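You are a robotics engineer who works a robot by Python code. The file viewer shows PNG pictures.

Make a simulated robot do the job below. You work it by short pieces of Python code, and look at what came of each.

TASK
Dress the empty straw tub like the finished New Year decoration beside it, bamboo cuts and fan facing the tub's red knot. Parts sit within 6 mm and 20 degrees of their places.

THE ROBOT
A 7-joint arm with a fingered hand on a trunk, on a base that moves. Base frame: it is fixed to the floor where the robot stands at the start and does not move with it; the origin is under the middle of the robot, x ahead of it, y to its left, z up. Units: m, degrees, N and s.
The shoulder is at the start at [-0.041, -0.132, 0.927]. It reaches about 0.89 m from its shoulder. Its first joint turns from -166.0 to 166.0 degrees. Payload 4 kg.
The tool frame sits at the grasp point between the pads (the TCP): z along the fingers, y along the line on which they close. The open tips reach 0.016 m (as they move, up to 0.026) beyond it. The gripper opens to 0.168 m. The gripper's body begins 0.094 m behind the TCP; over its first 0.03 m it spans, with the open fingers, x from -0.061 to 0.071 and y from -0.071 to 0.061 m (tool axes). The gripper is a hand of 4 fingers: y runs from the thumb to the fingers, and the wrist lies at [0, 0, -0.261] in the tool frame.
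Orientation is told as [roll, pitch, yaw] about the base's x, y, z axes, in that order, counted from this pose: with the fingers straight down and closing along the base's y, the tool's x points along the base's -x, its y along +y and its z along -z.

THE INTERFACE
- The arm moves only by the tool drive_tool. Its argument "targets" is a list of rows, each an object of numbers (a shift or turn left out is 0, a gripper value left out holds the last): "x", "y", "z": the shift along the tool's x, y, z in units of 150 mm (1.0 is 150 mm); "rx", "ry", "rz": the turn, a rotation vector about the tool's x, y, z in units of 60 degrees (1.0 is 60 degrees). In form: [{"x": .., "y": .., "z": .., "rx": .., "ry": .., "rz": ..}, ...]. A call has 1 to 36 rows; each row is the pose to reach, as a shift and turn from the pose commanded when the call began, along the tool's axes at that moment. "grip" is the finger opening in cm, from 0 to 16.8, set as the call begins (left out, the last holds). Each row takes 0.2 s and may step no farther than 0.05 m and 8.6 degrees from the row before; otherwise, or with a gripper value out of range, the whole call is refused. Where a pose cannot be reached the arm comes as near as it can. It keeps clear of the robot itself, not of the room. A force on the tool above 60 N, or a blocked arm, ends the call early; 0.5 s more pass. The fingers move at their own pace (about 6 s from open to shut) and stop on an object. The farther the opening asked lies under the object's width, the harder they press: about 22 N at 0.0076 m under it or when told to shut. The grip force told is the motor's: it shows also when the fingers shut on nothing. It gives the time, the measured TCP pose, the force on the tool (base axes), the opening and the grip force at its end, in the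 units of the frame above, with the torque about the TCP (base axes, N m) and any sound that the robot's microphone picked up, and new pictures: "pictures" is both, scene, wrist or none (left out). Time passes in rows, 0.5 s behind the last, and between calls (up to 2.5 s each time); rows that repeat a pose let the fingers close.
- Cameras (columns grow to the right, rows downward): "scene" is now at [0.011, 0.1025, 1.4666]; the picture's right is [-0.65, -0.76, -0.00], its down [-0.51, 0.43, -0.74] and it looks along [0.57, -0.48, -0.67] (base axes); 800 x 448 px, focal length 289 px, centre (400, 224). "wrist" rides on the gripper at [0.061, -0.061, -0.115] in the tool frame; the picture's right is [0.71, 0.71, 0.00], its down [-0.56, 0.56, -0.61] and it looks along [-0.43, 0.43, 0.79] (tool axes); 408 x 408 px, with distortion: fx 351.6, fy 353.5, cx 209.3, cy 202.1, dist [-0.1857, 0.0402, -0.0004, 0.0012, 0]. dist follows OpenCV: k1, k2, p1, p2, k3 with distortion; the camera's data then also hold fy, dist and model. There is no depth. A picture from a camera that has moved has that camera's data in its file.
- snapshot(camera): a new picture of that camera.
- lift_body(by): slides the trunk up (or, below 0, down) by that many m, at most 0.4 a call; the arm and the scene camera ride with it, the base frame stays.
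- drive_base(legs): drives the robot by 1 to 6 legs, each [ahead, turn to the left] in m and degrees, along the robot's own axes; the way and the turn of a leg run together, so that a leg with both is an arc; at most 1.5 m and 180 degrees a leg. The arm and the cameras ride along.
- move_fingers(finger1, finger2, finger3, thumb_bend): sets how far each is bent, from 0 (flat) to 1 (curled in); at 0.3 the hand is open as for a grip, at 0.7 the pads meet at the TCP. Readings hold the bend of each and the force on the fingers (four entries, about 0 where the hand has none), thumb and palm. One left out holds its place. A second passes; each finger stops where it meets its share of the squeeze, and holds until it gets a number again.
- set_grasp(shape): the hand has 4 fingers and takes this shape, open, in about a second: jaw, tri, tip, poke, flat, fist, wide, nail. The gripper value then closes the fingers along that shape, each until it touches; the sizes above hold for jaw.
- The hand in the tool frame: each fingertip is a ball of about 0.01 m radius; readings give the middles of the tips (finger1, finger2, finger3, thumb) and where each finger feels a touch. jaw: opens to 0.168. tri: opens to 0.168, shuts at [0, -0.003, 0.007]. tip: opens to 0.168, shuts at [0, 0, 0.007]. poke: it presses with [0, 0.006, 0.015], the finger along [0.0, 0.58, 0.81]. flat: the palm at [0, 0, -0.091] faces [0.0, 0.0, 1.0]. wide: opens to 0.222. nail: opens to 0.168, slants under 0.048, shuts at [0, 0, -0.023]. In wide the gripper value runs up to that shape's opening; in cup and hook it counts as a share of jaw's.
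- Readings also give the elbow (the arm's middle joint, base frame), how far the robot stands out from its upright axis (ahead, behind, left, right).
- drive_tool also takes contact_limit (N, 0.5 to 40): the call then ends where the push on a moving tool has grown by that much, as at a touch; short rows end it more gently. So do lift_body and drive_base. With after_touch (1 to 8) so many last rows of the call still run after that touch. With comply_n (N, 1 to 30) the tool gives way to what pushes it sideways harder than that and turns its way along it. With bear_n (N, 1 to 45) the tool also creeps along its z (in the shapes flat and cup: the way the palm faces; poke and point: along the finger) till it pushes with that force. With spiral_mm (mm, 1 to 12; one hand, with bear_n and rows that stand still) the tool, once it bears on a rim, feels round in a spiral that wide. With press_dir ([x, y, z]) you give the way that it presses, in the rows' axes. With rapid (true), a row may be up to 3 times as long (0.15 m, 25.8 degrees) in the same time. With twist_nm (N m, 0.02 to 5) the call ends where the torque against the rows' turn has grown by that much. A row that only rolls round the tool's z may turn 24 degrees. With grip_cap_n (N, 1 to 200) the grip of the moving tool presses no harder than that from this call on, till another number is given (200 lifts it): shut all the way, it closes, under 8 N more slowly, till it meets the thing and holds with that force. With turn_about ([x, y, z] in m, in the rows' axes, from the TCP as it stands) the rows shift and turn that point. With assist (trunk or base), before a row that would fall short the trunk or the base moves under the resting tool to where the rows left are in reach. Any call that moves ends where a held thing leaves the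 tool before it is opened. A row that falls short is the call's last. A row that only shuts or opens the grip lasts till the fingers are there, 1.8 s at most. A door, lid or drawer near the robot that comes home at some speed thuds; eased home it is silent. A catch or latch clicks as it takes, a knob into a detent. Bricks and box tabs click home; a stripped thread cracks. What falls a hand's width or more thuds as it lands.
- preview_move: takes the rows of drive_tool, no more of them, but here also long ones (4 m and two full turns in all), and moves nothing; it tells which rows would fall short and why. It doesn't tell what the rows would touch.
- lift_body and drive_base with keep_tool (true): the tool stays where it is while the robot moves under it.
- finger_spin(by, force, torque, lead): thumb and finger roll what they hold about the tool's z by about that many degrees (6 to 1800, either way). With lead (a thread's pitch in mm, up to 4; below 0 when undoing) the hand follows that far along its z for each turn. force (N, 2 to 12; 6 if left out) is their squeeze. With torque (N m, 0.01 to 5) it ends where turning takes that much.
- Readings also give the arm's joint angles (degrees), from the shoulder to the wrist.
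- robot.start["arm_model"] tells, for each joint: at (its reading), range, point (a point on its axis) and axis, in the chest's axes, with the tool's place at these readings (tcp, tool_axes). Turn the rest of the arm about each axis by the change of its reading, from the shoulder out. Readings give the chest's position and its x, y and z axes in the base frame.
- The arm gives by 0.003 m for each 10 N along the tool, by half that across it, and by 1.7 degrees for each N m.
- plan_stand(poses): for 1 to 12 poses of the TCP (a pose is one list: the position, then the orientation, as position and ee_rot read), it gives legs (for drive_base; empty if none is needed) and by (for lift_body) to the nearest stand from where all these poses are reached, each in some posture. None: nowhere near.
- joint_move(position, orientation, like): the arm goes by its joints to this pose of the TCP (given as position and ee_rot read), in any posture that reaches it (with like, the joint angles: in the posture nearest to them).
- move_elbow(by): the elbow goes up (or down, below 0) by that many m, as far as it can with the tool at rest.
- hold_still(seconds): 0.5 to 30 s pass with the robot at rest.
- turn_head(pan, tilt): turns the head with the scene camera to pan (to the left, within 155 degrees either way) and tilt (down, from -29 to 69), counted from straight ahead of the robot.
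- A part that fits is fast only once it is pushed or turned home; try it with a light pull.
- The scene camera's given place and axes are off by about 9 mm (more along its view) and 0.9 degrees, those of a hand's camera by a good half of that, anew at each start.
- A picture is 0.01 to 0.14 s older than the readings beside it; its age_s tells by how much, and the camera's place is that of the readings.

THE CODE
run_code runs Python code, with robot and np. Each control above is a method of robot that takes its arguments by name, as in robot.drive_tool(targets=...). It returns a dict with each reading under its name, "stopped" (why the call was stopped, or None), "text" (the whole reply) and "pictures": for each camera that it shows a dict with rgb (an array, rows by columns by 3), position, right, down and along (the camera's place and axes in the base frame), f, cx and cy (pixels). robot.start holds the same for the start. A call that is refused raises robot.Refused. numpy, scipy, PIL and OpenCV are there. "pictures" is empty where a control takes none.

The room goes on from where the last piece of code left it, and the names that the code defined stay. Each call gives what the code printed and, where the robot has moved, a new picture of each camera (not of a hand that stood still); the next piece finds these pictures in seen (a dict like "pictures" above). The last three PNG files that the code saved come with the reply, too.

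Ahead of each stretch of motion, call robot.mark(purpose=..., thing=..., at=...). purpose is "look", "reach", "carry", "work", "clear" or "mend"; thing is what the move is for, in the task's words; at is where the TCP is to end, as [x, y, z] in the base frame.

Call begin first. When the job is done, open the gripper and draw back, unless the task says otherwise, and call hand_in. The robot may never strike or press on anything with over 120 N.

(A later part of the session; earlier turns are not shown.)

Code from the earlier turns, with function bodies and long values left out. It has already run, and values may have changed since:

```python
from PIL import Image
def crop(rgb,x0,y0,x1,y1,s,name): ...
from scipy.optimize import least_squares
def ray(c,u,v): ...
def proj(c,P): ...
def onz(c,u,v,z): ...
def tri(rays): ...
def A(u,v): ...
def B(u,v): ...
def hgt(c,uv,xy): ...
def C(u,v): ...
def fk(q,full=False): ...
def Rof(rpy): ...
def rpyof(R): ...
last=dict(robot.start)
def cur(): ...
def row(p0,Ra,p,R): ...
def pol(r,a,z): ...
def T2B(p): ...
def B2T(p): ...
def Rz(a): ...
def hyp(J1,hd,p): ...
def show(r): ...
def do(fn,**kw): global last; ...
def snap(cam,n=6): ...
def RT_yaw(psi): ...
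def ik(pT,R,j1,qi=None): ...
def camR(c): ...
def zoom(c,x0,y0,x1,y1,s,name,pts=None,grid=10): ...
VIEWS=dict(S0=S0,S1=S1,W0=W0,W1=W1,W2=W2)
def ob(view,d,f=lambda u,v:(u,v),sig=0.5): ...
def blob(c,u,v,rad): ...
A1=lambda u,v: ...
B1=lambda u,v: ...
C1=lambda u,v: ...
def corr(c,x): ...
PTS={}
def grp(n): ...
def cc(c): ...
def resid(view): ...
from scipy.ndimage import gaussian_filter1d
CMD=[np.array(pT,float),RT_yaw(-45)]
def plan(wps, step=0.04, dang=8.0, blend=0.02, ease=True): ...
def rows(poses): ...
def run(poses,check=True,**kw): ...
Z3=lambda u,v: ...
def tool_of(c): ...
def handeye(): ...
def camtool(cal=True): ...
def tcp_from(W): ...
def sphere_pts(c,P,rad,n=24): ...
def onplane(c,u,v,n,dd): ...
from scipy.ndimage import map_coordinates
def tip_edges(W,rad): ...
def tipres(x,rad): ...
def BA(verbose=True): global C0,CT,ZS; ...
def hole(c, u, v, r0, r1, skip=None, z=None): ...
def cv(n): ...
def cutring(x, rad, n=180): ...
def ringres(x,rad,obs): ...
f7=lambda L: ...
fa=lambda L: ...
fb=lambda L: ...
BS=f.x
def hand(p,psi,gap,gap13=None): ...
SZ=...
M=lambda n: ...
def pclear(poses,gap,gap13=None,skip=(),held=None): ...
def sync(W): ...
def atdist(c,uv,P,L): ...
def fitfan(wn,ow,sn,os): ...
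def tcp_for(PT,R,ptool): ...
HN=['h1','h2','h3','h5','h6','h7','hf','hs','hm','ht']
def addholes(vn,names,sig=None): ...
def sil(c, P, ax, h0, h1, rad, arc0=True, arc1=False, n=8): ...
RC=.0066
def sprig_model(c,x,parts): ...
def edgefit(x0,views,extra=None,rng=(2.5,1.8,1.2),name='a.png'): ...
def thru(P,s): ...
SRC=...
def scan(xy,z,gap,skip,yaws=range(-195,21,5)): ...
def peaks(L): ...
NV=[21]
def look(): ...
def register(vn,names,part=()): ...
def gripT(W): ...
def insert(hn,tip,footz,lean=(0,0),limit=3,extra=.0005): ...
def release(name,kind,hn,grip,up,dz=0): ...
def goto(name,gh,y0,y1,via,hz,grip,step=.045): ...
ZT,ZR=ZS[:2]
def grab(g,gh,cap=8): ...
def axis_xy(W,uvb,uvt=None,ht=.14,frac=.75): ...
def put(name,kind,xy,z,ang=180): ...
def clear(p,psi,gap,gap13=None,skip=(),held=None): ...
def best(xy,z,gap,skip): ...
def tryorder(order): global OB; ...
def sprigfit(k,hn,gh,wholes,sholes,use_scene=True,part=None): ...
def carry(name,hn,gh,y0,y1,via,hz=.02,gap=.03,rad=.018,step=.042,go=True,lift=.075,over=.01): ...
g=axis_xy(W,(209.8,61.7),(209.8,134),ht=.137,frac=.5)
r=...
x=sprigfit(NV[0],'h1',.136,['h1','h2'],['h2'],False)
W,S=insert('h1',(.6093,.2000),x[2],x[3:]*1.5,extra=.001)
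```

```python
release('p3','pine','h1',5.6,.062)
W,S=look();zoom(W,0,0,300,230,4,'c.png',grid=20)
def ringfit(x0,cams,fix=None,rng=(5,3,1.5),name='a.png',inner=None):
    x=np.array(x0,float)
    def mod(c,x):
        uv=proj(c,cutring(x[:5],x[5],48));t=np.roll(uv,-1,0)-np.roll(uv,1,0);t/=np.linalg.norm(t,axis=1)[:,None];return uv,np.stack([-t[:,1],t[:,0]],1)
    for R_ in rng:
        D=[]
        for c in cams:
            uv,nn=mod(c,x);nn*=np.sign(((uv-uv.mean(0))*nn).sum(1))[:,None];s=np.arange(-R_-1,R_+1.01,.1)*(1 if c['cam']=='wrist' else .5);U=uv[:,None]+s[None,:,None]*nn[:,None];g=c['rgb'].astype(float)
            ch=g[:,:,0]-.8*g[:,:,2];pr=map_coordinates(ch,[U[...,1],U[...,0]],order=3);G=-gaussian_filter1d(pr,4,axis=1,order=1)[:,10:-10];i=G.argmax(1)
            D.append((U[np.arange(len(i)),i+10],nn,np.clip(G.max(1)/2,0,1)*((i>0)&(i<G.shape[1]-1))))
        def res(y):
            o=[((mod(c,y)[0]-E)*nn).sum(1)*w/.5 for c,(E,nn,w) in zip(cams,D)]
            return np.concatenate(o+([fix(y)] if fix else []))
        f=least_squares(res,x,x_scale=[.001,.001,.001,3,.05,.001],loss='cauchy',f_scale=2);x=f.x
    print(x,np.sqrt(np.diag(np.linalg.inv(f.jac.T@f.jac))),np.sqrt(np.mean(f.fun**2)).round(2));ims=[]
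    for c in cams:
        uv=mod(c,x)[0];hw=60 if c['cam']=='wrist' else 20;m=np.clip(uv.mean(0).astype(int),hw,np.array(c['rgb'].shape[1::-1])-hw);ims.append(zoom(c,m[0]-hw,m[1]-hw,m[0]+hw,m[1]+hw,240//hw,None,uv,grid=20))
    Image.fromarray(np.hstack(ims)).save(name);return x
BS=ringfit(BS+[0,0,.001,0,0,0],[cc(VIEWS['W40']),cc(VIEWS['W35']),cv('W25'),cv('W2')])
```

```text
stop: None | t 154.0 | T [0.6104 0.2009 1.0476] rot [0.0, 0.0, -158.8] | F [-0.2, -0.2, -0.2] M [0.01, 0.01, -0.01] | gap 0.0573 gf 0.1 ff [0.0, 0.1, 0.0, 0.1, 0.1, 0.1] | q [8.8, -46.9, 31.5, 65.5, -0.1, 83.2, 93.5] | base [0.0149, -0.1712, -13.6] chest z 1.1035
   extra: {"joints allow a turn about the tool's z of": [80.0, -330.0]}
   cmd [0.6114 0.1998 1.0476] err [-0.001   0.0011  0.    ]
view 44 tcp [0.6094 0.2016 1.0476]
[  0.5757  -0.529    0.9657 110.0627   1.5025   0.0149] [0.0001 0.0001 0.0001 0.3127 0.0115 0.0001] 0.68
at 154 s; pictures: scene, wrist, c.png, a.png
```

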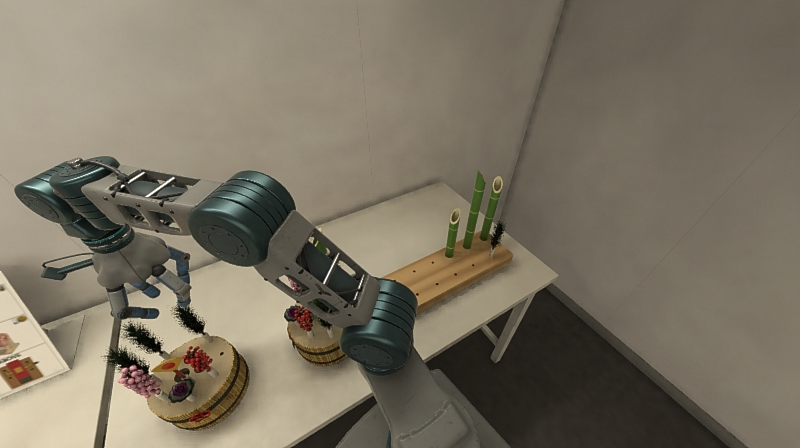

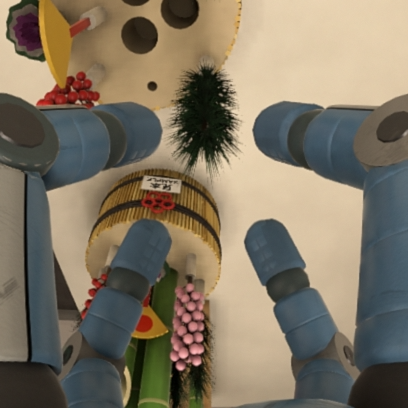

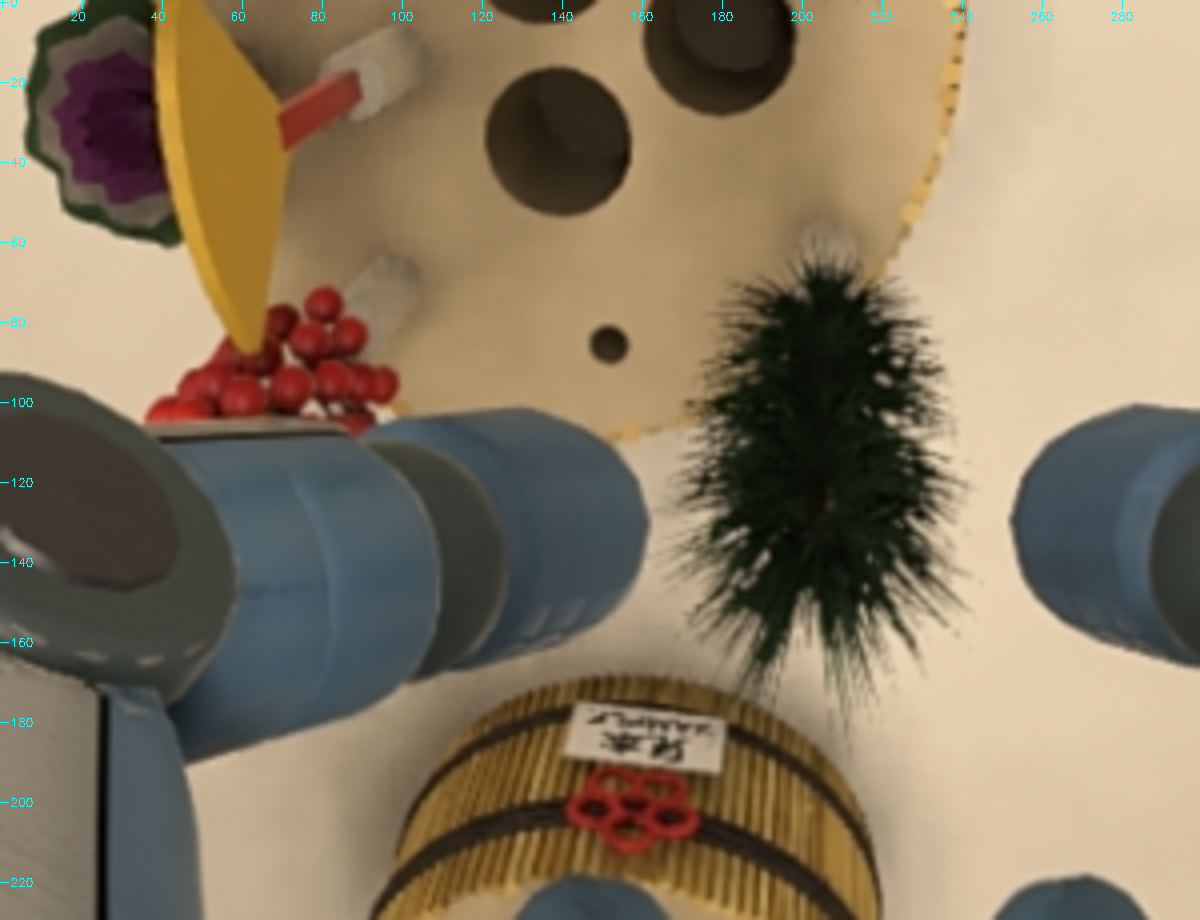

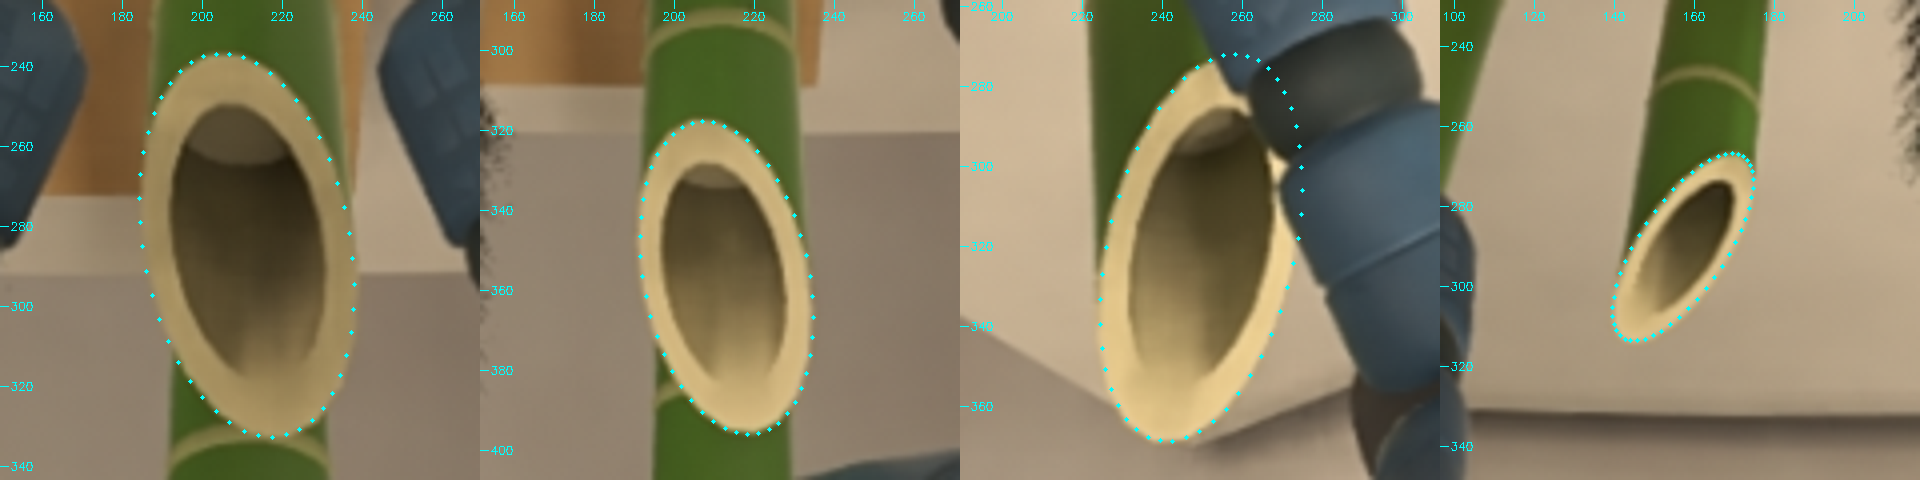

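```python
sync(W);SRC['bs']=BS;put('bs','bs',BS,ZR,110)
W,S=goto('bs',.1545,-135,-144,[(0.48,0.12,1.055),(0.39,-0.03,1.06),(0.41,-0.27,1.06),(0.53,-0.45,1.065)],.235,4.6)
b2=ringfit(BS,[cc(W)],lambda y:(y[[2,4,5]]-BS[[2,4,5]])/[.0003,.01,.00005])
print(CMD[0],B2T(last['position']))
```

```text
23 (0.0181, 'bt', 23)
stop: None | t 159.0 | T [ 0.5785 -0.5297  1.0236] rot [-0.1, -0.3, -167.2] | F [0.1, 0.4, 0.4] M [-0.04, 0.01, 0.01] | gap 0.0458 gf 0.0 ff [0.1, 0.1, 0.0, 0.0, 0.0, 0.0] | q [76.9, -35.0, 27.8, 76.1, 1.0, 76.3, 20.8] | base [0.0149, -0.1712, -13.6] chest z 1.1026
   extra: {"joints allow a turn about the tool's z of": [160.0, -270.0]}
   cmd [ 0.5757 -0.529   1.023 ] err [ 0.0027 -0.0007  0.0006]
view 45 tcp [ 0.5779 -0.5284  1.023 ]
[  0.5757  -0.5288   0.9657 110.1536   1.5019   0.0149] [0.0001 0.0002 0.0003 1.0612 0.0089 0.    ] 0.25
[ 0.5757 -0.529   1.023 ] [ 0.5785 -0.5297  1.0236]
at 159 s; pictures: scene, wrist, b.png, a.png
```

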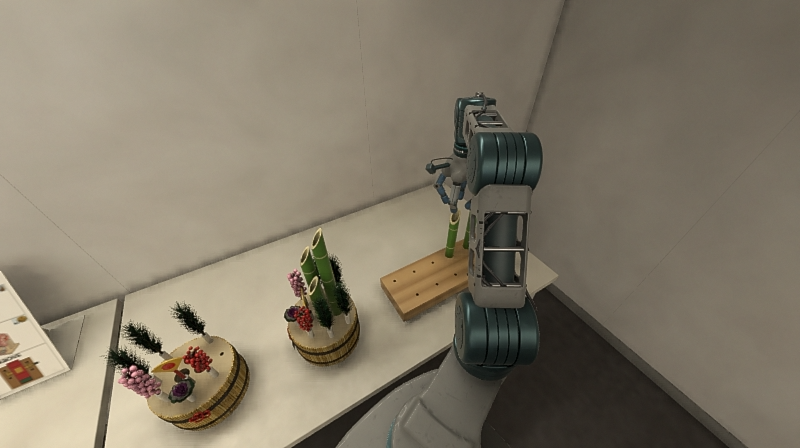

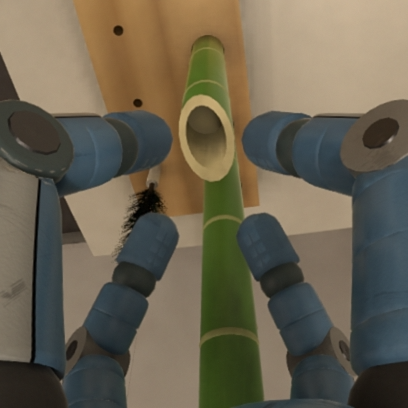

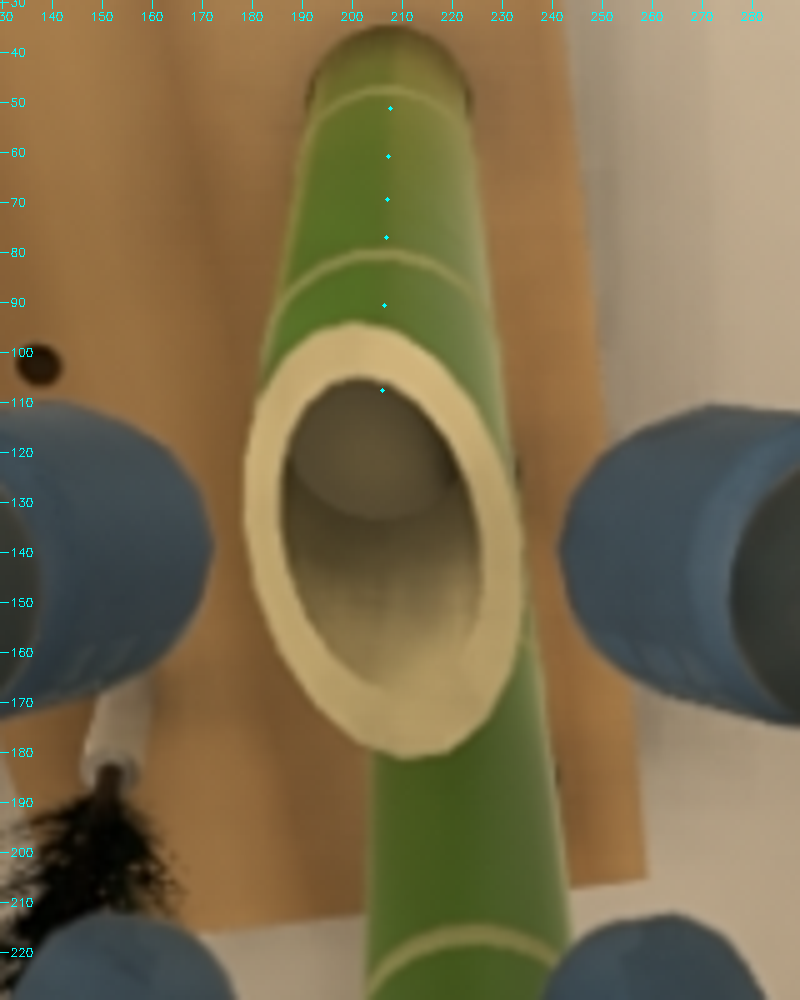

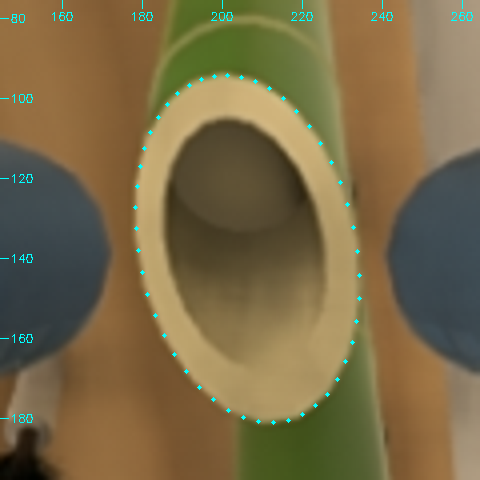

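```python
grab(b2[:2]-[.0005,0],.1545,cap=12);W,S=look()
b3=ringfit(BS,[cc(W)],lambda y:(y[[4,5]]-BS[[4,5]])/[.05,.00005])
```

```text
stop: None | t 161.1 | T [ 0.5772 -0.5285  0.9429] rot [0.0, -0.3, -167.2] | F [-0.6, 0.1, 0.3] M [-0.01, -0.01, -0.01] | gap 0.0458 gf 0.0 ff [0.0, 0.0, 0.0, 0.1, 0.0, 0.1] | q [78.2, -36.6, 32.4, 85.4, 0.6, 62.3, 21.6] | base [0.0149, -0.1712, -13.6] chest z 1.1026
   extra: {"joints allow a turn about the tool's z of": [160.0, -200.0]}
   cmd [ 0.5752 -0.5288  0.9425] err [0.002  0.0004 0.0004]
stop: None | t 162.6 | T [ 0.5759 -0.5296  0.9424] rot [0.0, -0.3, -167.2] | F [-0.4, 0.9, -1.1] M [0.0, -0.03, 0.0] | gap 0.0264 gf 12.0 ff [10.6, 10.2, 10.7, 0.0, 9.7, 0.0] | q [78.2, -36.5, 32.5, 85.3, 0.6, 62.3, 21.5] | base [0.0149, -0.1712, -13.6] chest z 1.1026
   extra: {'mean force': [0.08, -0.02, 0.06], 'touch': [[0.0137, 0.0013, 0.0063], [0.0002, 0.0167, 0.0063], [-0.0152, 0.0011, 0.0063], [-0.0016, -0.0127, 0.0061]], "joints allow a turn about the tool's z of": [160.0, -200.0]}
[[0.0218, -0.0001, 0.0065], [0.0005, 0.0236, 0.0064], [-0.022, 0.0002, 0.0058], [-0.0006, -0.0189, 0.0057]] [0.65, 0.63, 0.64, 0.64]
view 46 tcp [ 0.5762 -0.5292  0.9422]
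[  0.5766  -0.5313   0.9669 111.9949   1.483    0.0149] [0.0001 0.0004 0.0004 0.6151 0.0114 0.0001] 0.54
at 163 s; pictures: scene, wrist, a.png
```

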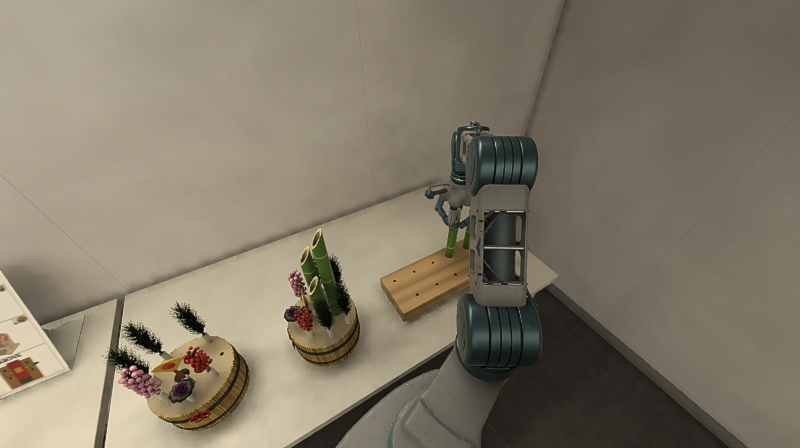

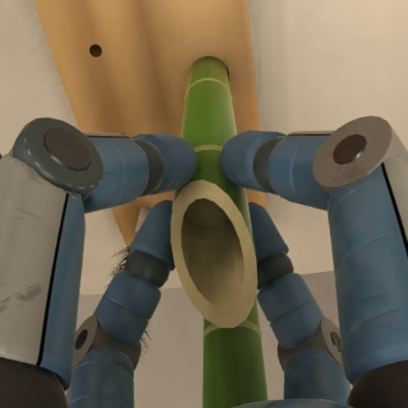

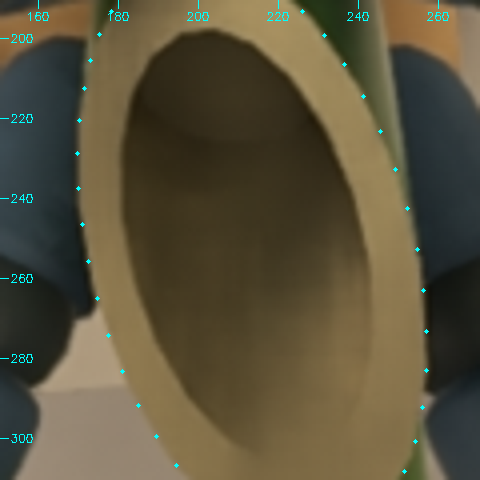

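```python
H=PTS['hs'];c=CMD[0].copy();y1=-74.5
robot.mark(purpose='carry',thing='short bamboo',at=T2B(H+[0,0,.134]).tolist())
poses=plan([(c+[0,0,.095],-144),((0.45,-0.40,1.06),-128),((0.38,-0.12,1.07),-104),((0.42,0.05,1.075),-88),((0.558,0.10,1.075),y1),((0.558,0.19,1.072),y1),((*H[:2],1.066),y1)],step=.036,blend=.014)
cl=pclear(poses,.03,None,('bs',),[(0,.185,.015)]);print(len(poses),cl);assert cl[0]>.005
r=run(poses);W,S=look();print(r['fingertips'])
zoom(W,110,0,310,160,6,'a.png',[proj(cc(W),T2B(PTS[n])) for n in HN]);zoom(S,140,300,240,390,11,'b.png',[proj(cc(S),T2B(PTS[n])) for n in HN],grid=5)
```

```text
31 (0.0119, 'berry', 30)
stop: None | t 169.3 | T [0.5539 0.223  1.0661] rot [0.2, -0.3, -97.8] | F [-0.4, -0.2, -0.4] M [-0.03, -0.03, 0.06] | gap 0.0259 gf 11.5 ff [10.5, 12.0, 10.8, 0.0, 9.6, 0.0] | q [11.4, -58.3, 28.1, 67.2, 2.7, 84.6, 38.5] | base [0.0149, -0.1712, -13.6] chest z 1.1027
   extra: {'touch': [[0.014, 0.0014, 0.0062], [-0.0008, 0.0165, 0.0067], [-0.0168, 0.0009, 0.0064], [-0.0012, -0.0117, 0.0059]], "joints allow a turn about the tool's z of": [130.0, -280.0]}
   cmd [0.5538 0.224  1.066 ] err [ 0.0002 -0.0011  0.0001]
view 47 tcp [0.5537 0.2219 1.0668]
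[[0.0218, -0.0001, 0.0065], [0.0005, 0.0236, 0.0064], [-0.022, 0.0002, 0.0058], [-0.0006, -0.0189, 0.0057]]
at 169 s; pictures: scene, wrist, a.png, b.png
```

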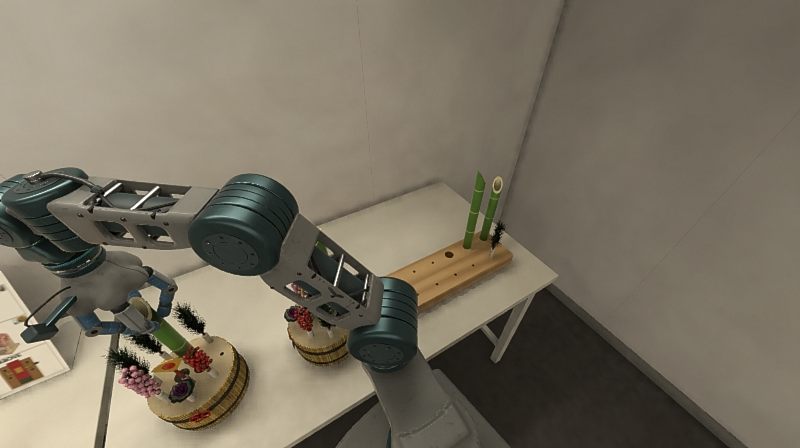

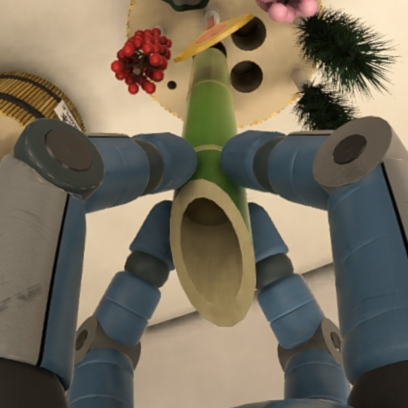

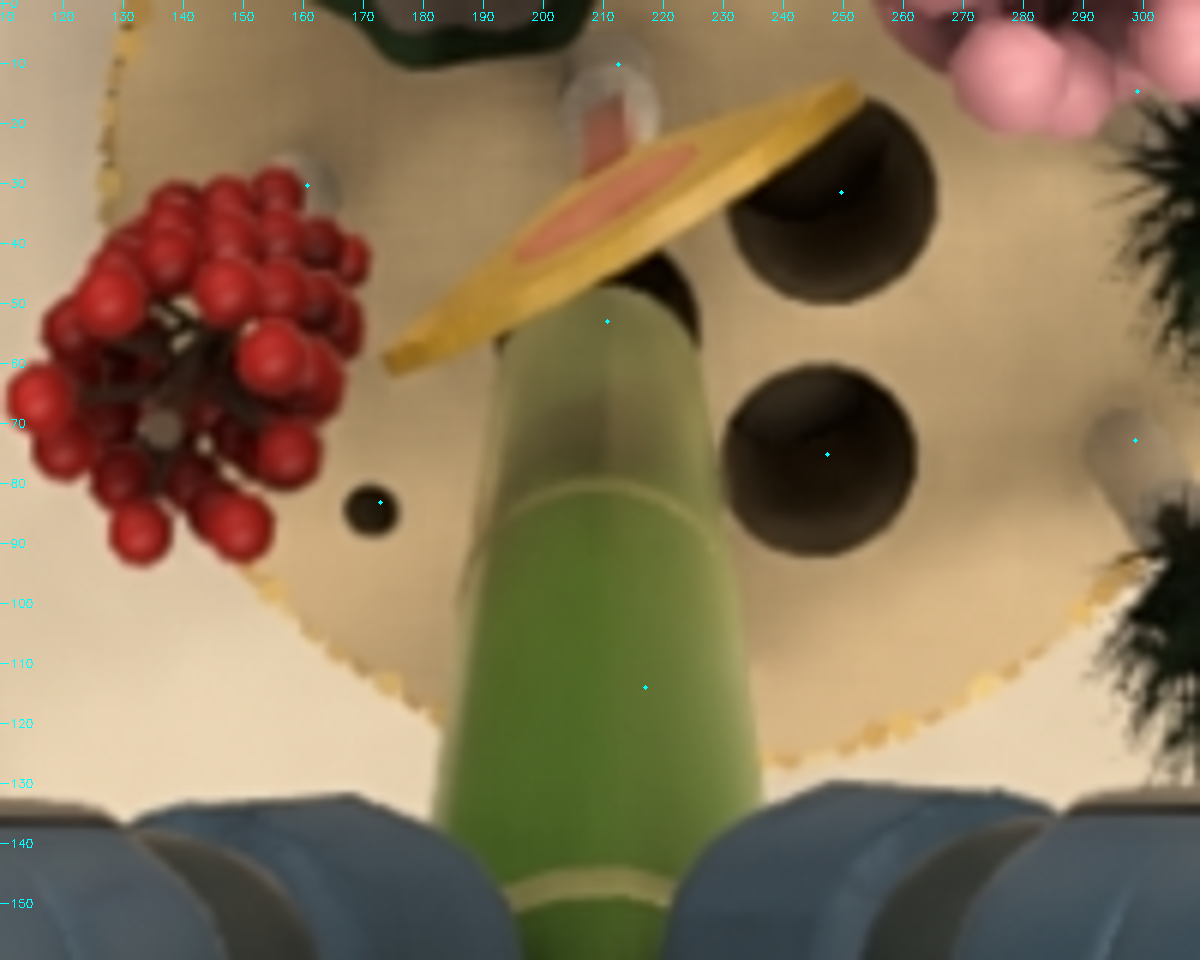

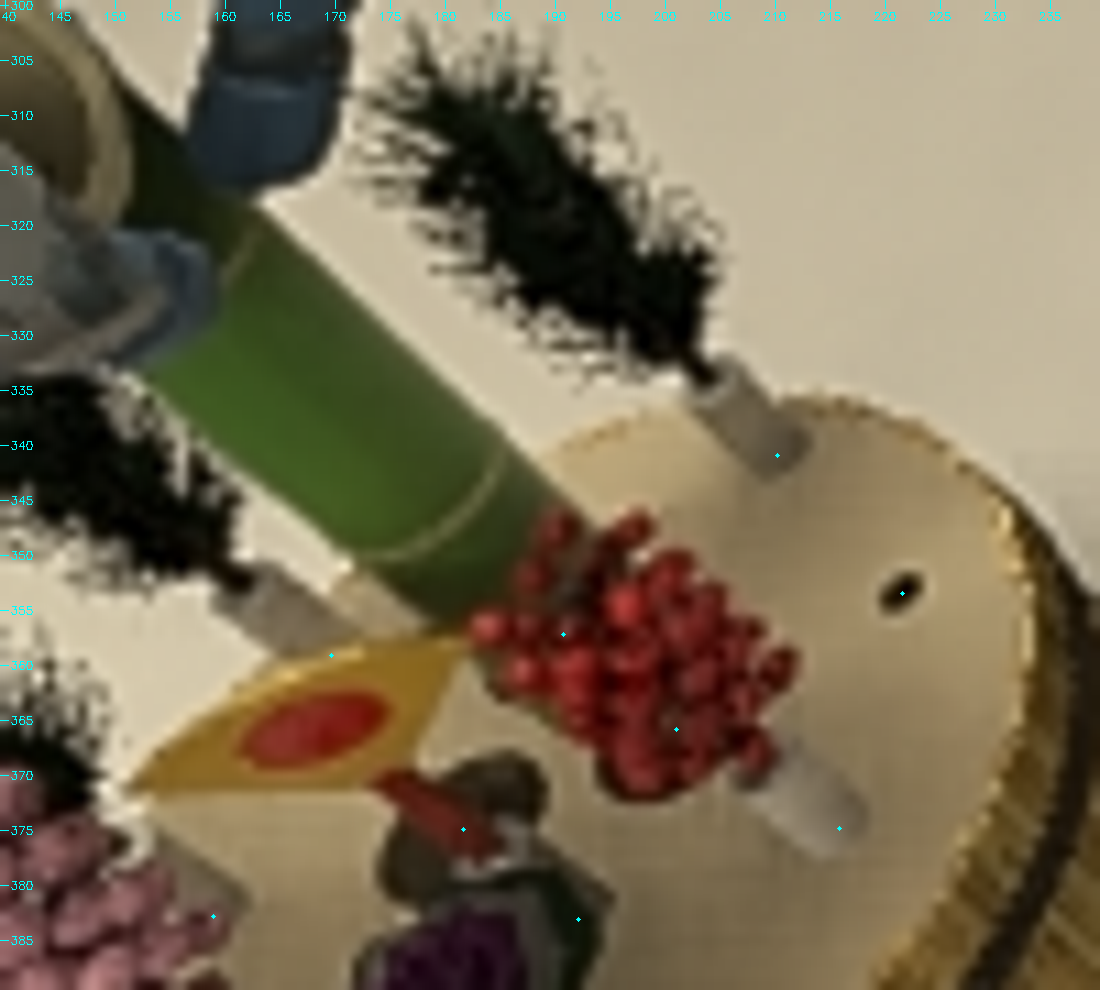

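```python
RB=.0149
cw=register('W47',['h2','ht']);cs=register('S47',['h2']);G=gripT(W)+B2T(cw['position']-cc(W)['position']);print(G)
x=edgefit([G[0],G[1],.871,0,0],[(cw,[(0,.01,RB,True,False,5),(.02,.14,RB,False,False,12)]),(cs,[(.06,.15,RB,False,False,10)])],thru(G,.001),rng=(5,3,2,1.5));print(PTS['hs'])
xb=ringfit(np.r_[G[:2],G[2]+.03,180,1.5,RB],[cw],lambda y:(y[[4,5]]-BS[[4,5]])/[.05,.00005],name='b.png')
a,b=[B2T(onz(cw,*uv,ZT+.102)) for uv in[(174.5,60),(251.5,14.3)]];print('fan',(a+b)/2,np.degrees(np.arctan2(*(b-a)[1::-1])))
```

```text
h2 [ 0.7 -2. ] 4.2; ht [ 0.6 -1.8] 15.6; W47 [ 0.1 -0.4  0.1  0.2  1.4 -1.5 -0.3  0.5  0.4  0.3]
S47 [ 0.   0.   0.   0.   0.   0.   0.1 -0. ]
[0.5556 0.2239 1.0603]
sleeve foot [0.5556 0.2231 0.871 ] lean deg [ 0.1916 -0.1865] sd [0.0005 0.0002 0.0025 0.0044 0.0025] rms 0.97 tip [0.5555 0.2232 0.835 ]
[0.5538 0.224  0.8489]
[  0.5554   0.2225   1.0902 179.9014   1.4852   0.0149] [0.0004 0.0002 0.0004 0.6981 0.0178 0.    ] 0.46
fan [0.5221 0.2434 0.9508] 91.47343495372084
at 169 s; pictures: a.png, b.png
```

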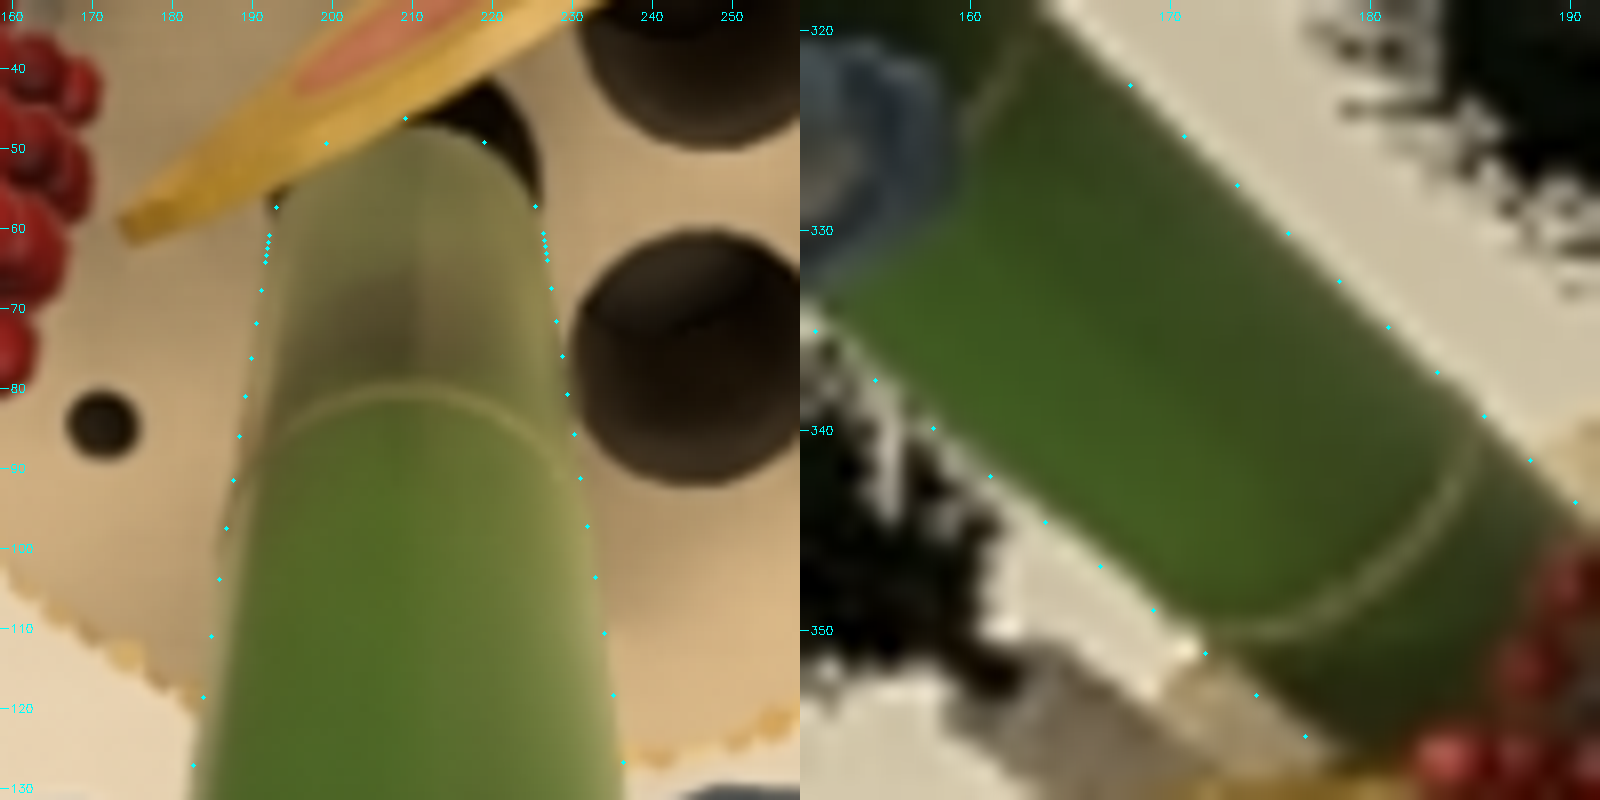

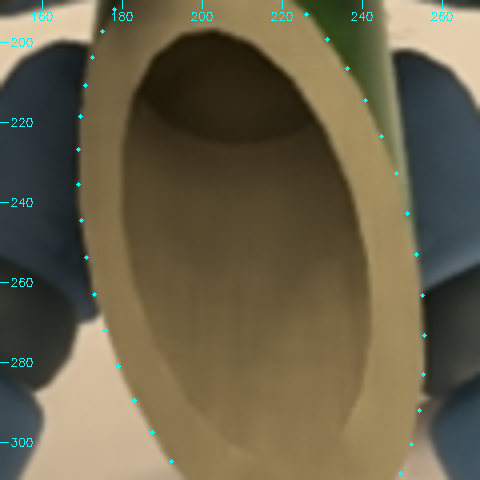

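```python
def insertB(hn,foot,D,h,lean=(0,0),limit=5):
    H=PTS[hn];c=CMD[0].copy();d=np.r_[H[:2]-np.array(foot[:2]),0];b=-np.r_[np.array(lean)*.1,0]
    poses=plan([(c+d+[0,0,-max(h-.01,.002)],None),(c+d+[0,0,-h-.008],None),(c+d+b+[0,0,-D],None)],step=0.005,blend=0.002,ease=False)
    r=run(poses,contact_limit=limit);return look()
W,S=insertB('hs',x,.086,.022)
G=gripT(W);xb=ringfit(np.r_[G[:2],G[2]+.03,180,1.5,RB],[cc(W)],lambda y:(y[[4,5]]-BS[[4,5]])/[.05,.00005],name='b.png')
```

```text
stop: stopped in row 18: the force on the tool changed by as much as was asked; the commanded pose now lies on the row's line, as far along as the tool got | t 173.6 | T [0.5512 0.2233 0.9845] rot [0.2, -0.2, -97.7] | F [-0.2, 0.1, 2.0] M [-0.03, -0.01, 0.03] | gap 0.0258 gf 11.6 ff [11.5, 12.2, 12.4, 0.0, 8.4, 0.0] | q [15.1, -62.6, 32.4, 77.0, 0.8, 70.5, 41.1] | base [0.0149, -0.1712, -13.6] chest z 1.1027
   extra: {'touch': [[0.0144, 0.001, 0.0061], [-0.0002, 0.0167, 0.0049], [-0.015, 0.0015, 0.0065], [-0.0014, -0.0128, 0.0055]], "joints allow a turn about the tool's z of": [130.0, -210.0], 'stopped in row 18': "the force on the tool changed by as much as was asked; the commanded pose now lies on the row's line, as far along as the tool got"}
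   (cmd reset from reading)
   cmd [0.5512 0.2233 0.9845] err [0. 0. 0.]
view 48 tcp [0.5524 0.2246 0.9842]
[  0.5544   0.2237   1.0085 179.7676   1.4929   0.0149] [0.0004 0.0002 0.0004 0.6516 0.0113 0.    ] 0.49
at 174 s; pictures: scene, wrist, b.png
```

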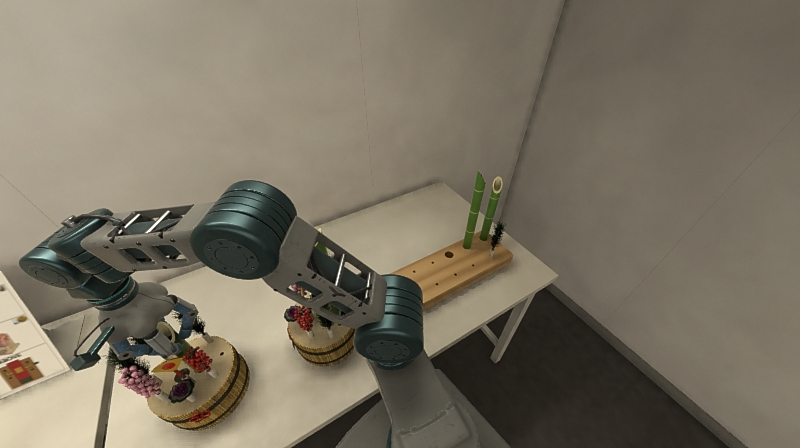

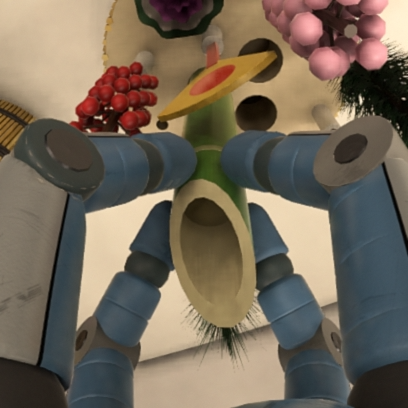

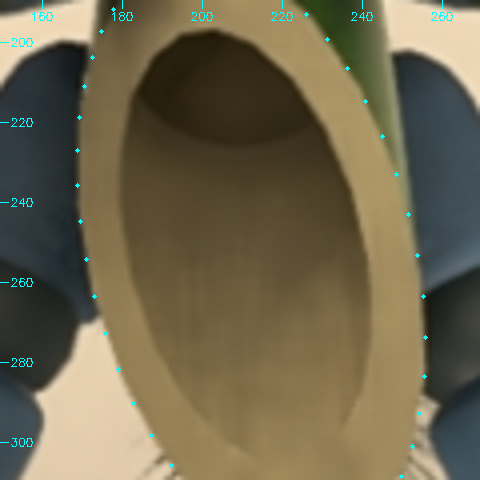

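```python
sync(W);print(clear(CMD[0],-74.5,.04,None,('bs',)))
c=CMD[0].copy();SZ['bs']=(.9657-ZR+.022,.015);put('bs','bs',PTS['hs'],ZT-.019)
robot.mark(purpose='clear',thing='short bamboo',at=T2B(c+[0,0,.08]).tolist())
r=run([tuple(CMD)]+plan([(c+[.002,0,.02],None),(c+[.002,0,.08],None)],step=0.03,blend=.004),grip=4.0,grip_cap_n=200)
W,S=look();zoom(W,80,0,380,230,4,'c.png',grid=20)
xb=ringfit(np.r_[PTS['hs'][:2],1.0077,180,1.5,RB],[cc(W)],lambda y:(y[[4,5]]-BS[[4,5]])/[.05,.00005])
print(peaks(scan(SRC['p4'],ZR+.14,.056,('p4',))));print([l for l in scan(PTS['h2'],ZT+.14,.05,('p4',),range(-128,-106,2))])
```

```text
(0.003, 'berry')
stop: None | t 175.8 | T [0.5532 0.2242 1.0652] rot [0.3, -0.2, -97.7] | F [0.8, -0.5, -0.3] M [0.02, 0.01, 0.0] | gap 0.0403 gf 0.1 ff [0.1, 0.0, 0.0, 0.0, 0.1, 0.0] | q [10.1, -56.6, 27.2, 68.9, 2.0, 83.7, 38.7] | base [0.0149, -0.1712, -13.6] chest z 1.1027
   extra: {"joints allow a turn about the tool's z of": [130.0, -280.0]}
   cmd [0.5539 0.2241 1.0643] err [-0.0007  0.0001  0.0009]
view 49 tcp [0.5532 0.224  1.0634]
[  0.5544   0.2237   1.0052 179.6405   1.5478   0.0149] [0.0008 0.0004 0.0018 1.04   0.0402 0.    ] 0.59
[(-170, 0.0063, 'bt'), (-135, 0.0066, 'bt'), (-90, 0.0137, 'bm'), (-45, 0.0066, 'bt'), (0, 0.0137, 'bm')]
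[(-128, -0.0077, 'p3'), (-126, -0.006, 'p3'), (-124, -0.0044, 'p3'), (-122, -0.0027, 'p3'), (-120, -0.0011, 'p3'), (-118, 0.0004, 'p3'), (-116, 0.0012, 'bs'), (-114, -0.0002, 'bs'), (-112, -0.0016, 'bs'), (-110, -0.003, 'bs'), (-108, -0.0044, 'bs')]
at 176 s; pictures: scene, wrist, c.png, a.png
```

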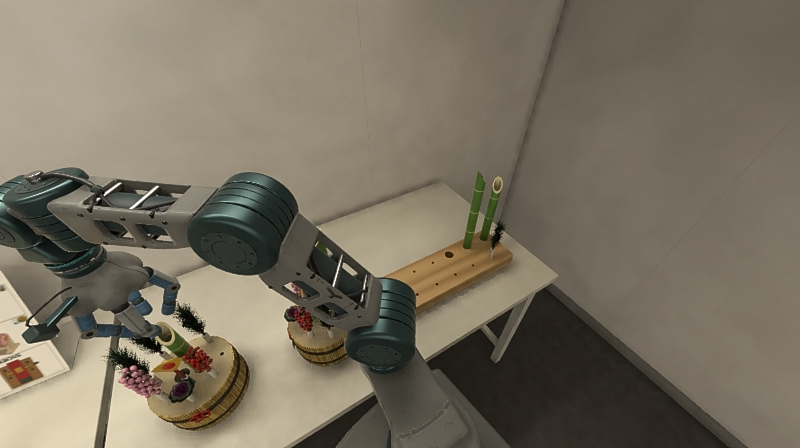

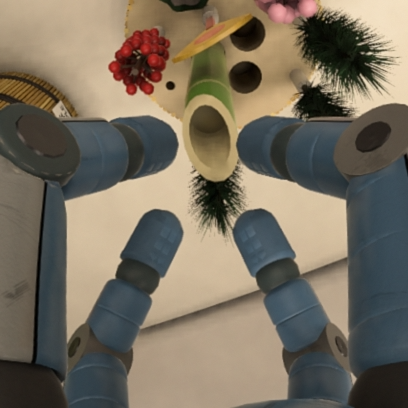

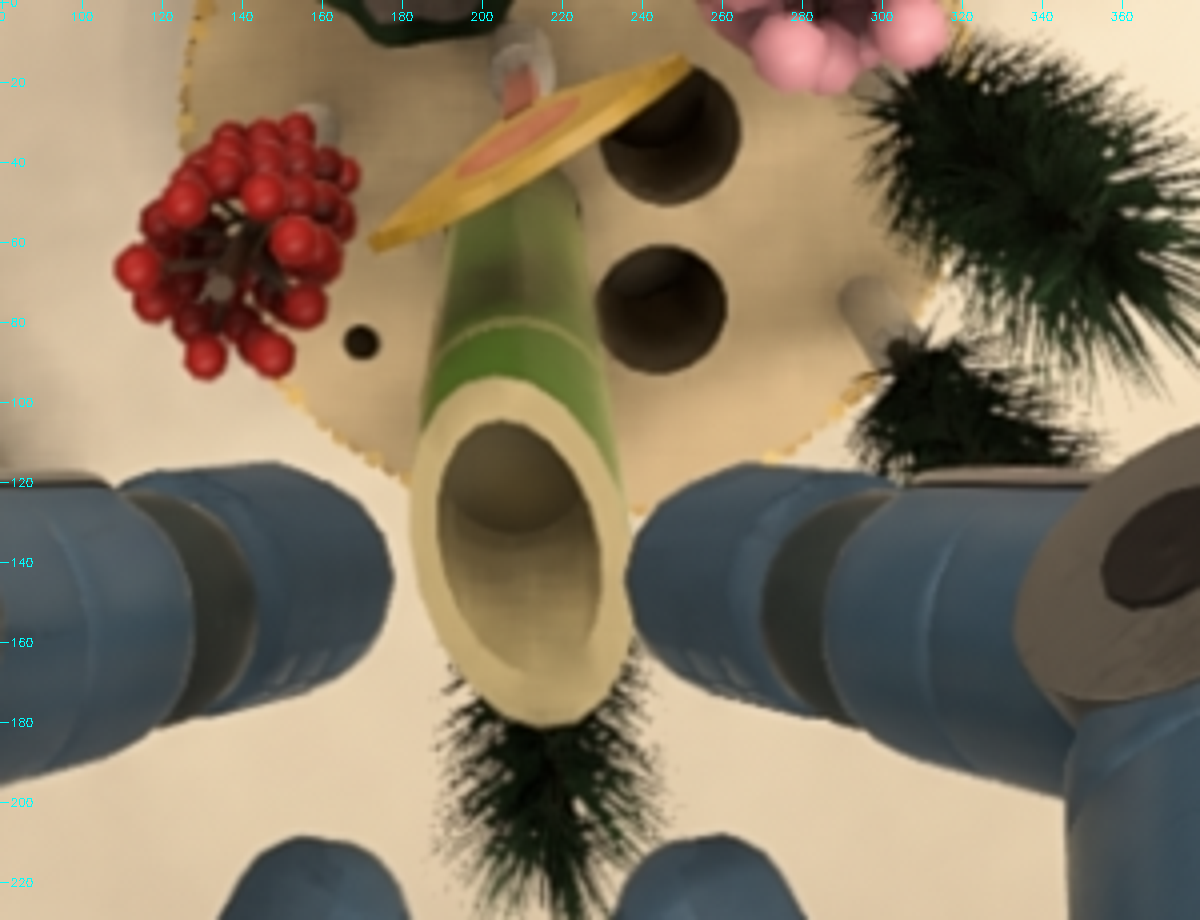

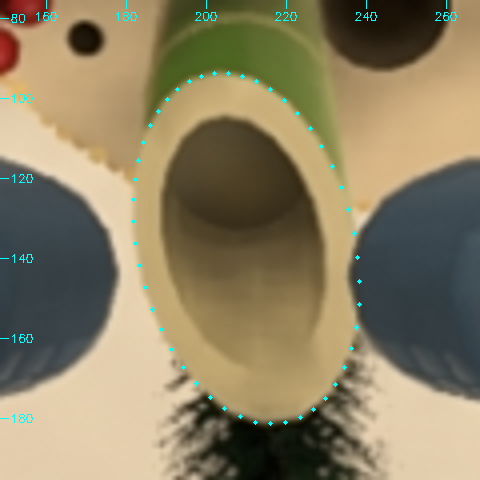

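```python
W,S=goto('p4',.14,-74.5,-90,[(0.45,0.12,1.065),(0.385,-0.05,1.06),(0.39,-0.35,1.04),(0.44,-0.61,1.015)],.19,5.6)
```

```text
25 (0.0148, 'bt', 23)
stop: None | t 181.2 | T [ 0.4945 -0.65    0.9768] rot [-0.2, 0.1, -113.4] | F [0.1, 0.5, -0.3] M [0.01, -0.02, -0.01] | gap 0.0559 gf 0.0 ff [0.0, 0.0, 0.1, 0.0, 0.0, 0.0] | q [84.9, -26.8, 36.2, 72.2, 0.3, 71.9, -48.4] | base [0.0148, -0.1712, -13.6] chest z 1.1027
   extra: {"joints allow a turn about the tool's z of": [230.0, -200.0]}
   cmd [ 0.4978 -0.6498  0.978 ] err [-0.0032 -0.0002 -0.0012]
view 50 tcp [ 0.4946 -0.6504  0.9759]
at 181 s; pictures: scene, wrist, b.png
```

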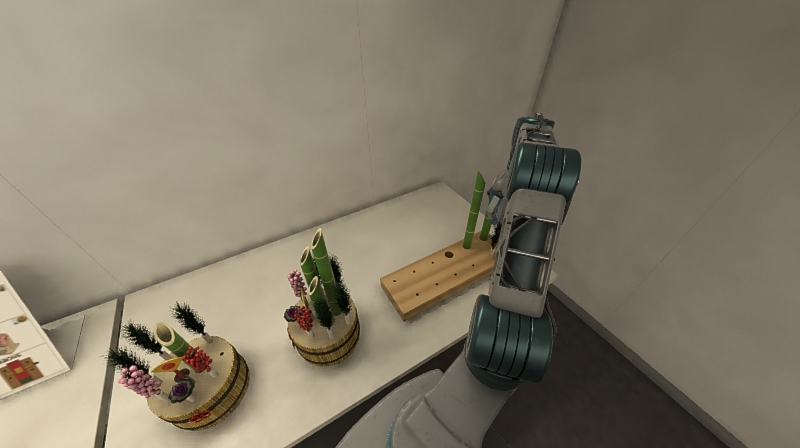

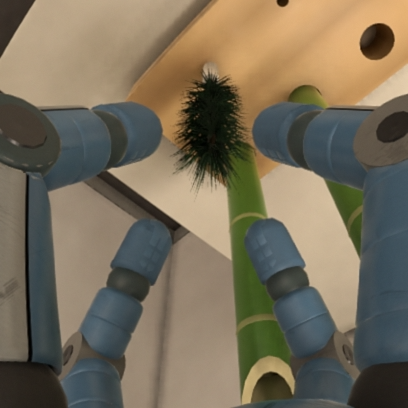

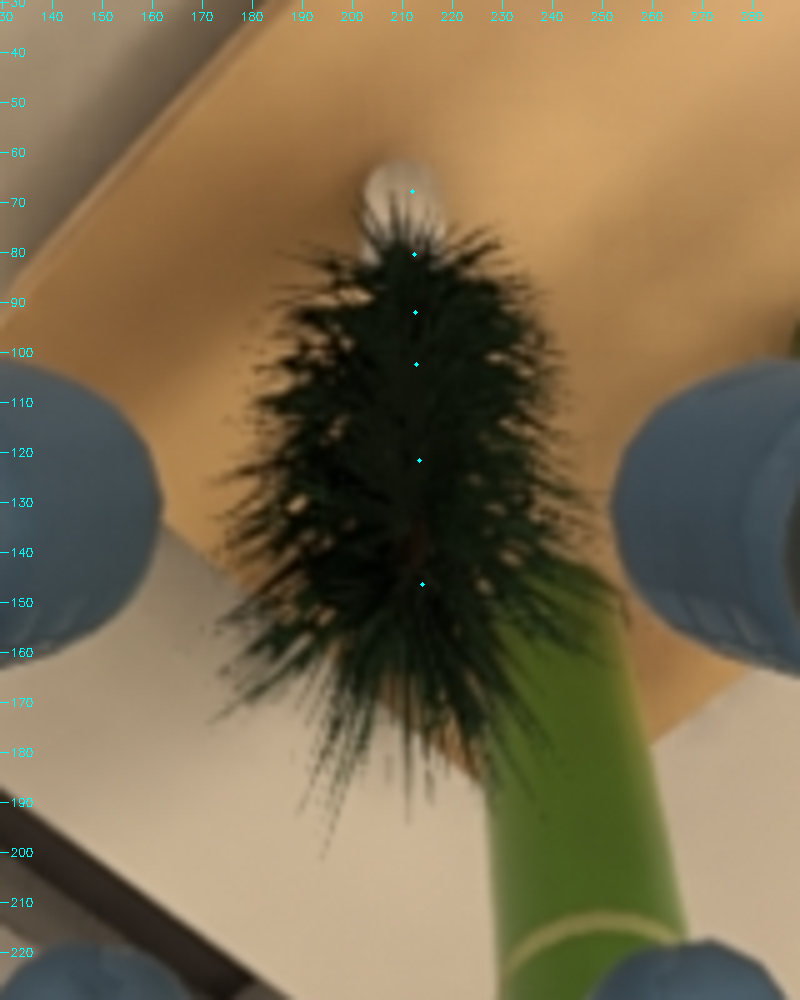

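```python
g=axis_xy(W,(210,68.5),(211.8,145.5),ht=.137,frac=.5)
assert np.linalg.norm(g-SRC['p4'][:2])<.004
grab(g-[.0007,0],.139);W,S=look()
```

```text
base [ 0.4976 -0.6509  0.788 ] top [ 0.4984 -0.6509  0.925 ]
stop: None | t 182.8 | T [ 0.4987 -0.6496  0.928 ] rot [-0.4, 0.2, -113.2] | F [-0.6, 0.0, -0.2] M [-0.01, 0.03, -0.02] | gap 0.0559 gf 0.0 ff [0.0, 0.0, 0.0, 0.0, 0.0, 0.0] | q [87.2, -30.1, 40.7, 74.6, 0.2, 65.0, -47.4] | base [0.0149, -0.1712, -13.6] chest z 1.1027
   extra: {"joints allow a turn about the tool's z of": [230.0, -130.0]}
   cmd [ 0.4973 -0.6509  0.927 ] err [0.0014 0.0013 0.001 ]
stop: None | t 184.2 | T [ 0.4986 -0.6497  0.9282] rot [-0.2, 0.1, -113.4] | F [1.1, 0.9, 0.8] M [0.01, 0.0, 0.01] | gap 0.0416 gf 7.7 ff [6.5, 7.2, 6.4, 0.1, 7.4, 0.1] | q [87.2, -30.1, 40.6, 74.6, 0.2, 65.0, -47.4] | base [0.0149, -0.1712, -13.6] chest z 1.1026
   extra: {'mean force': [0.16, -0.06, 0.04], 'touch': [[0.0226, 0.0004, 0.0072], [-0.0004, 0.0233, 0.0069], [-0.0228, 0.0008, 0.0058], [0.0002, -0.023, 0.0064]], "joints allow a turn about the tool's z of": [230.0, -130.0]}
[[0.0296, 0.0002, 0.0065], [0.0001, 0.0305, 0.0075], [-0.0304, 0.0003, 0.0066], [0.0003, -0.0298, 0.0074]] [0.6, 0.6, 0.6, 0.6]
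view 51 tcp [ 0.4978 -0.65    0.929 ]
at 184 s; pictures: scene, wrist
```

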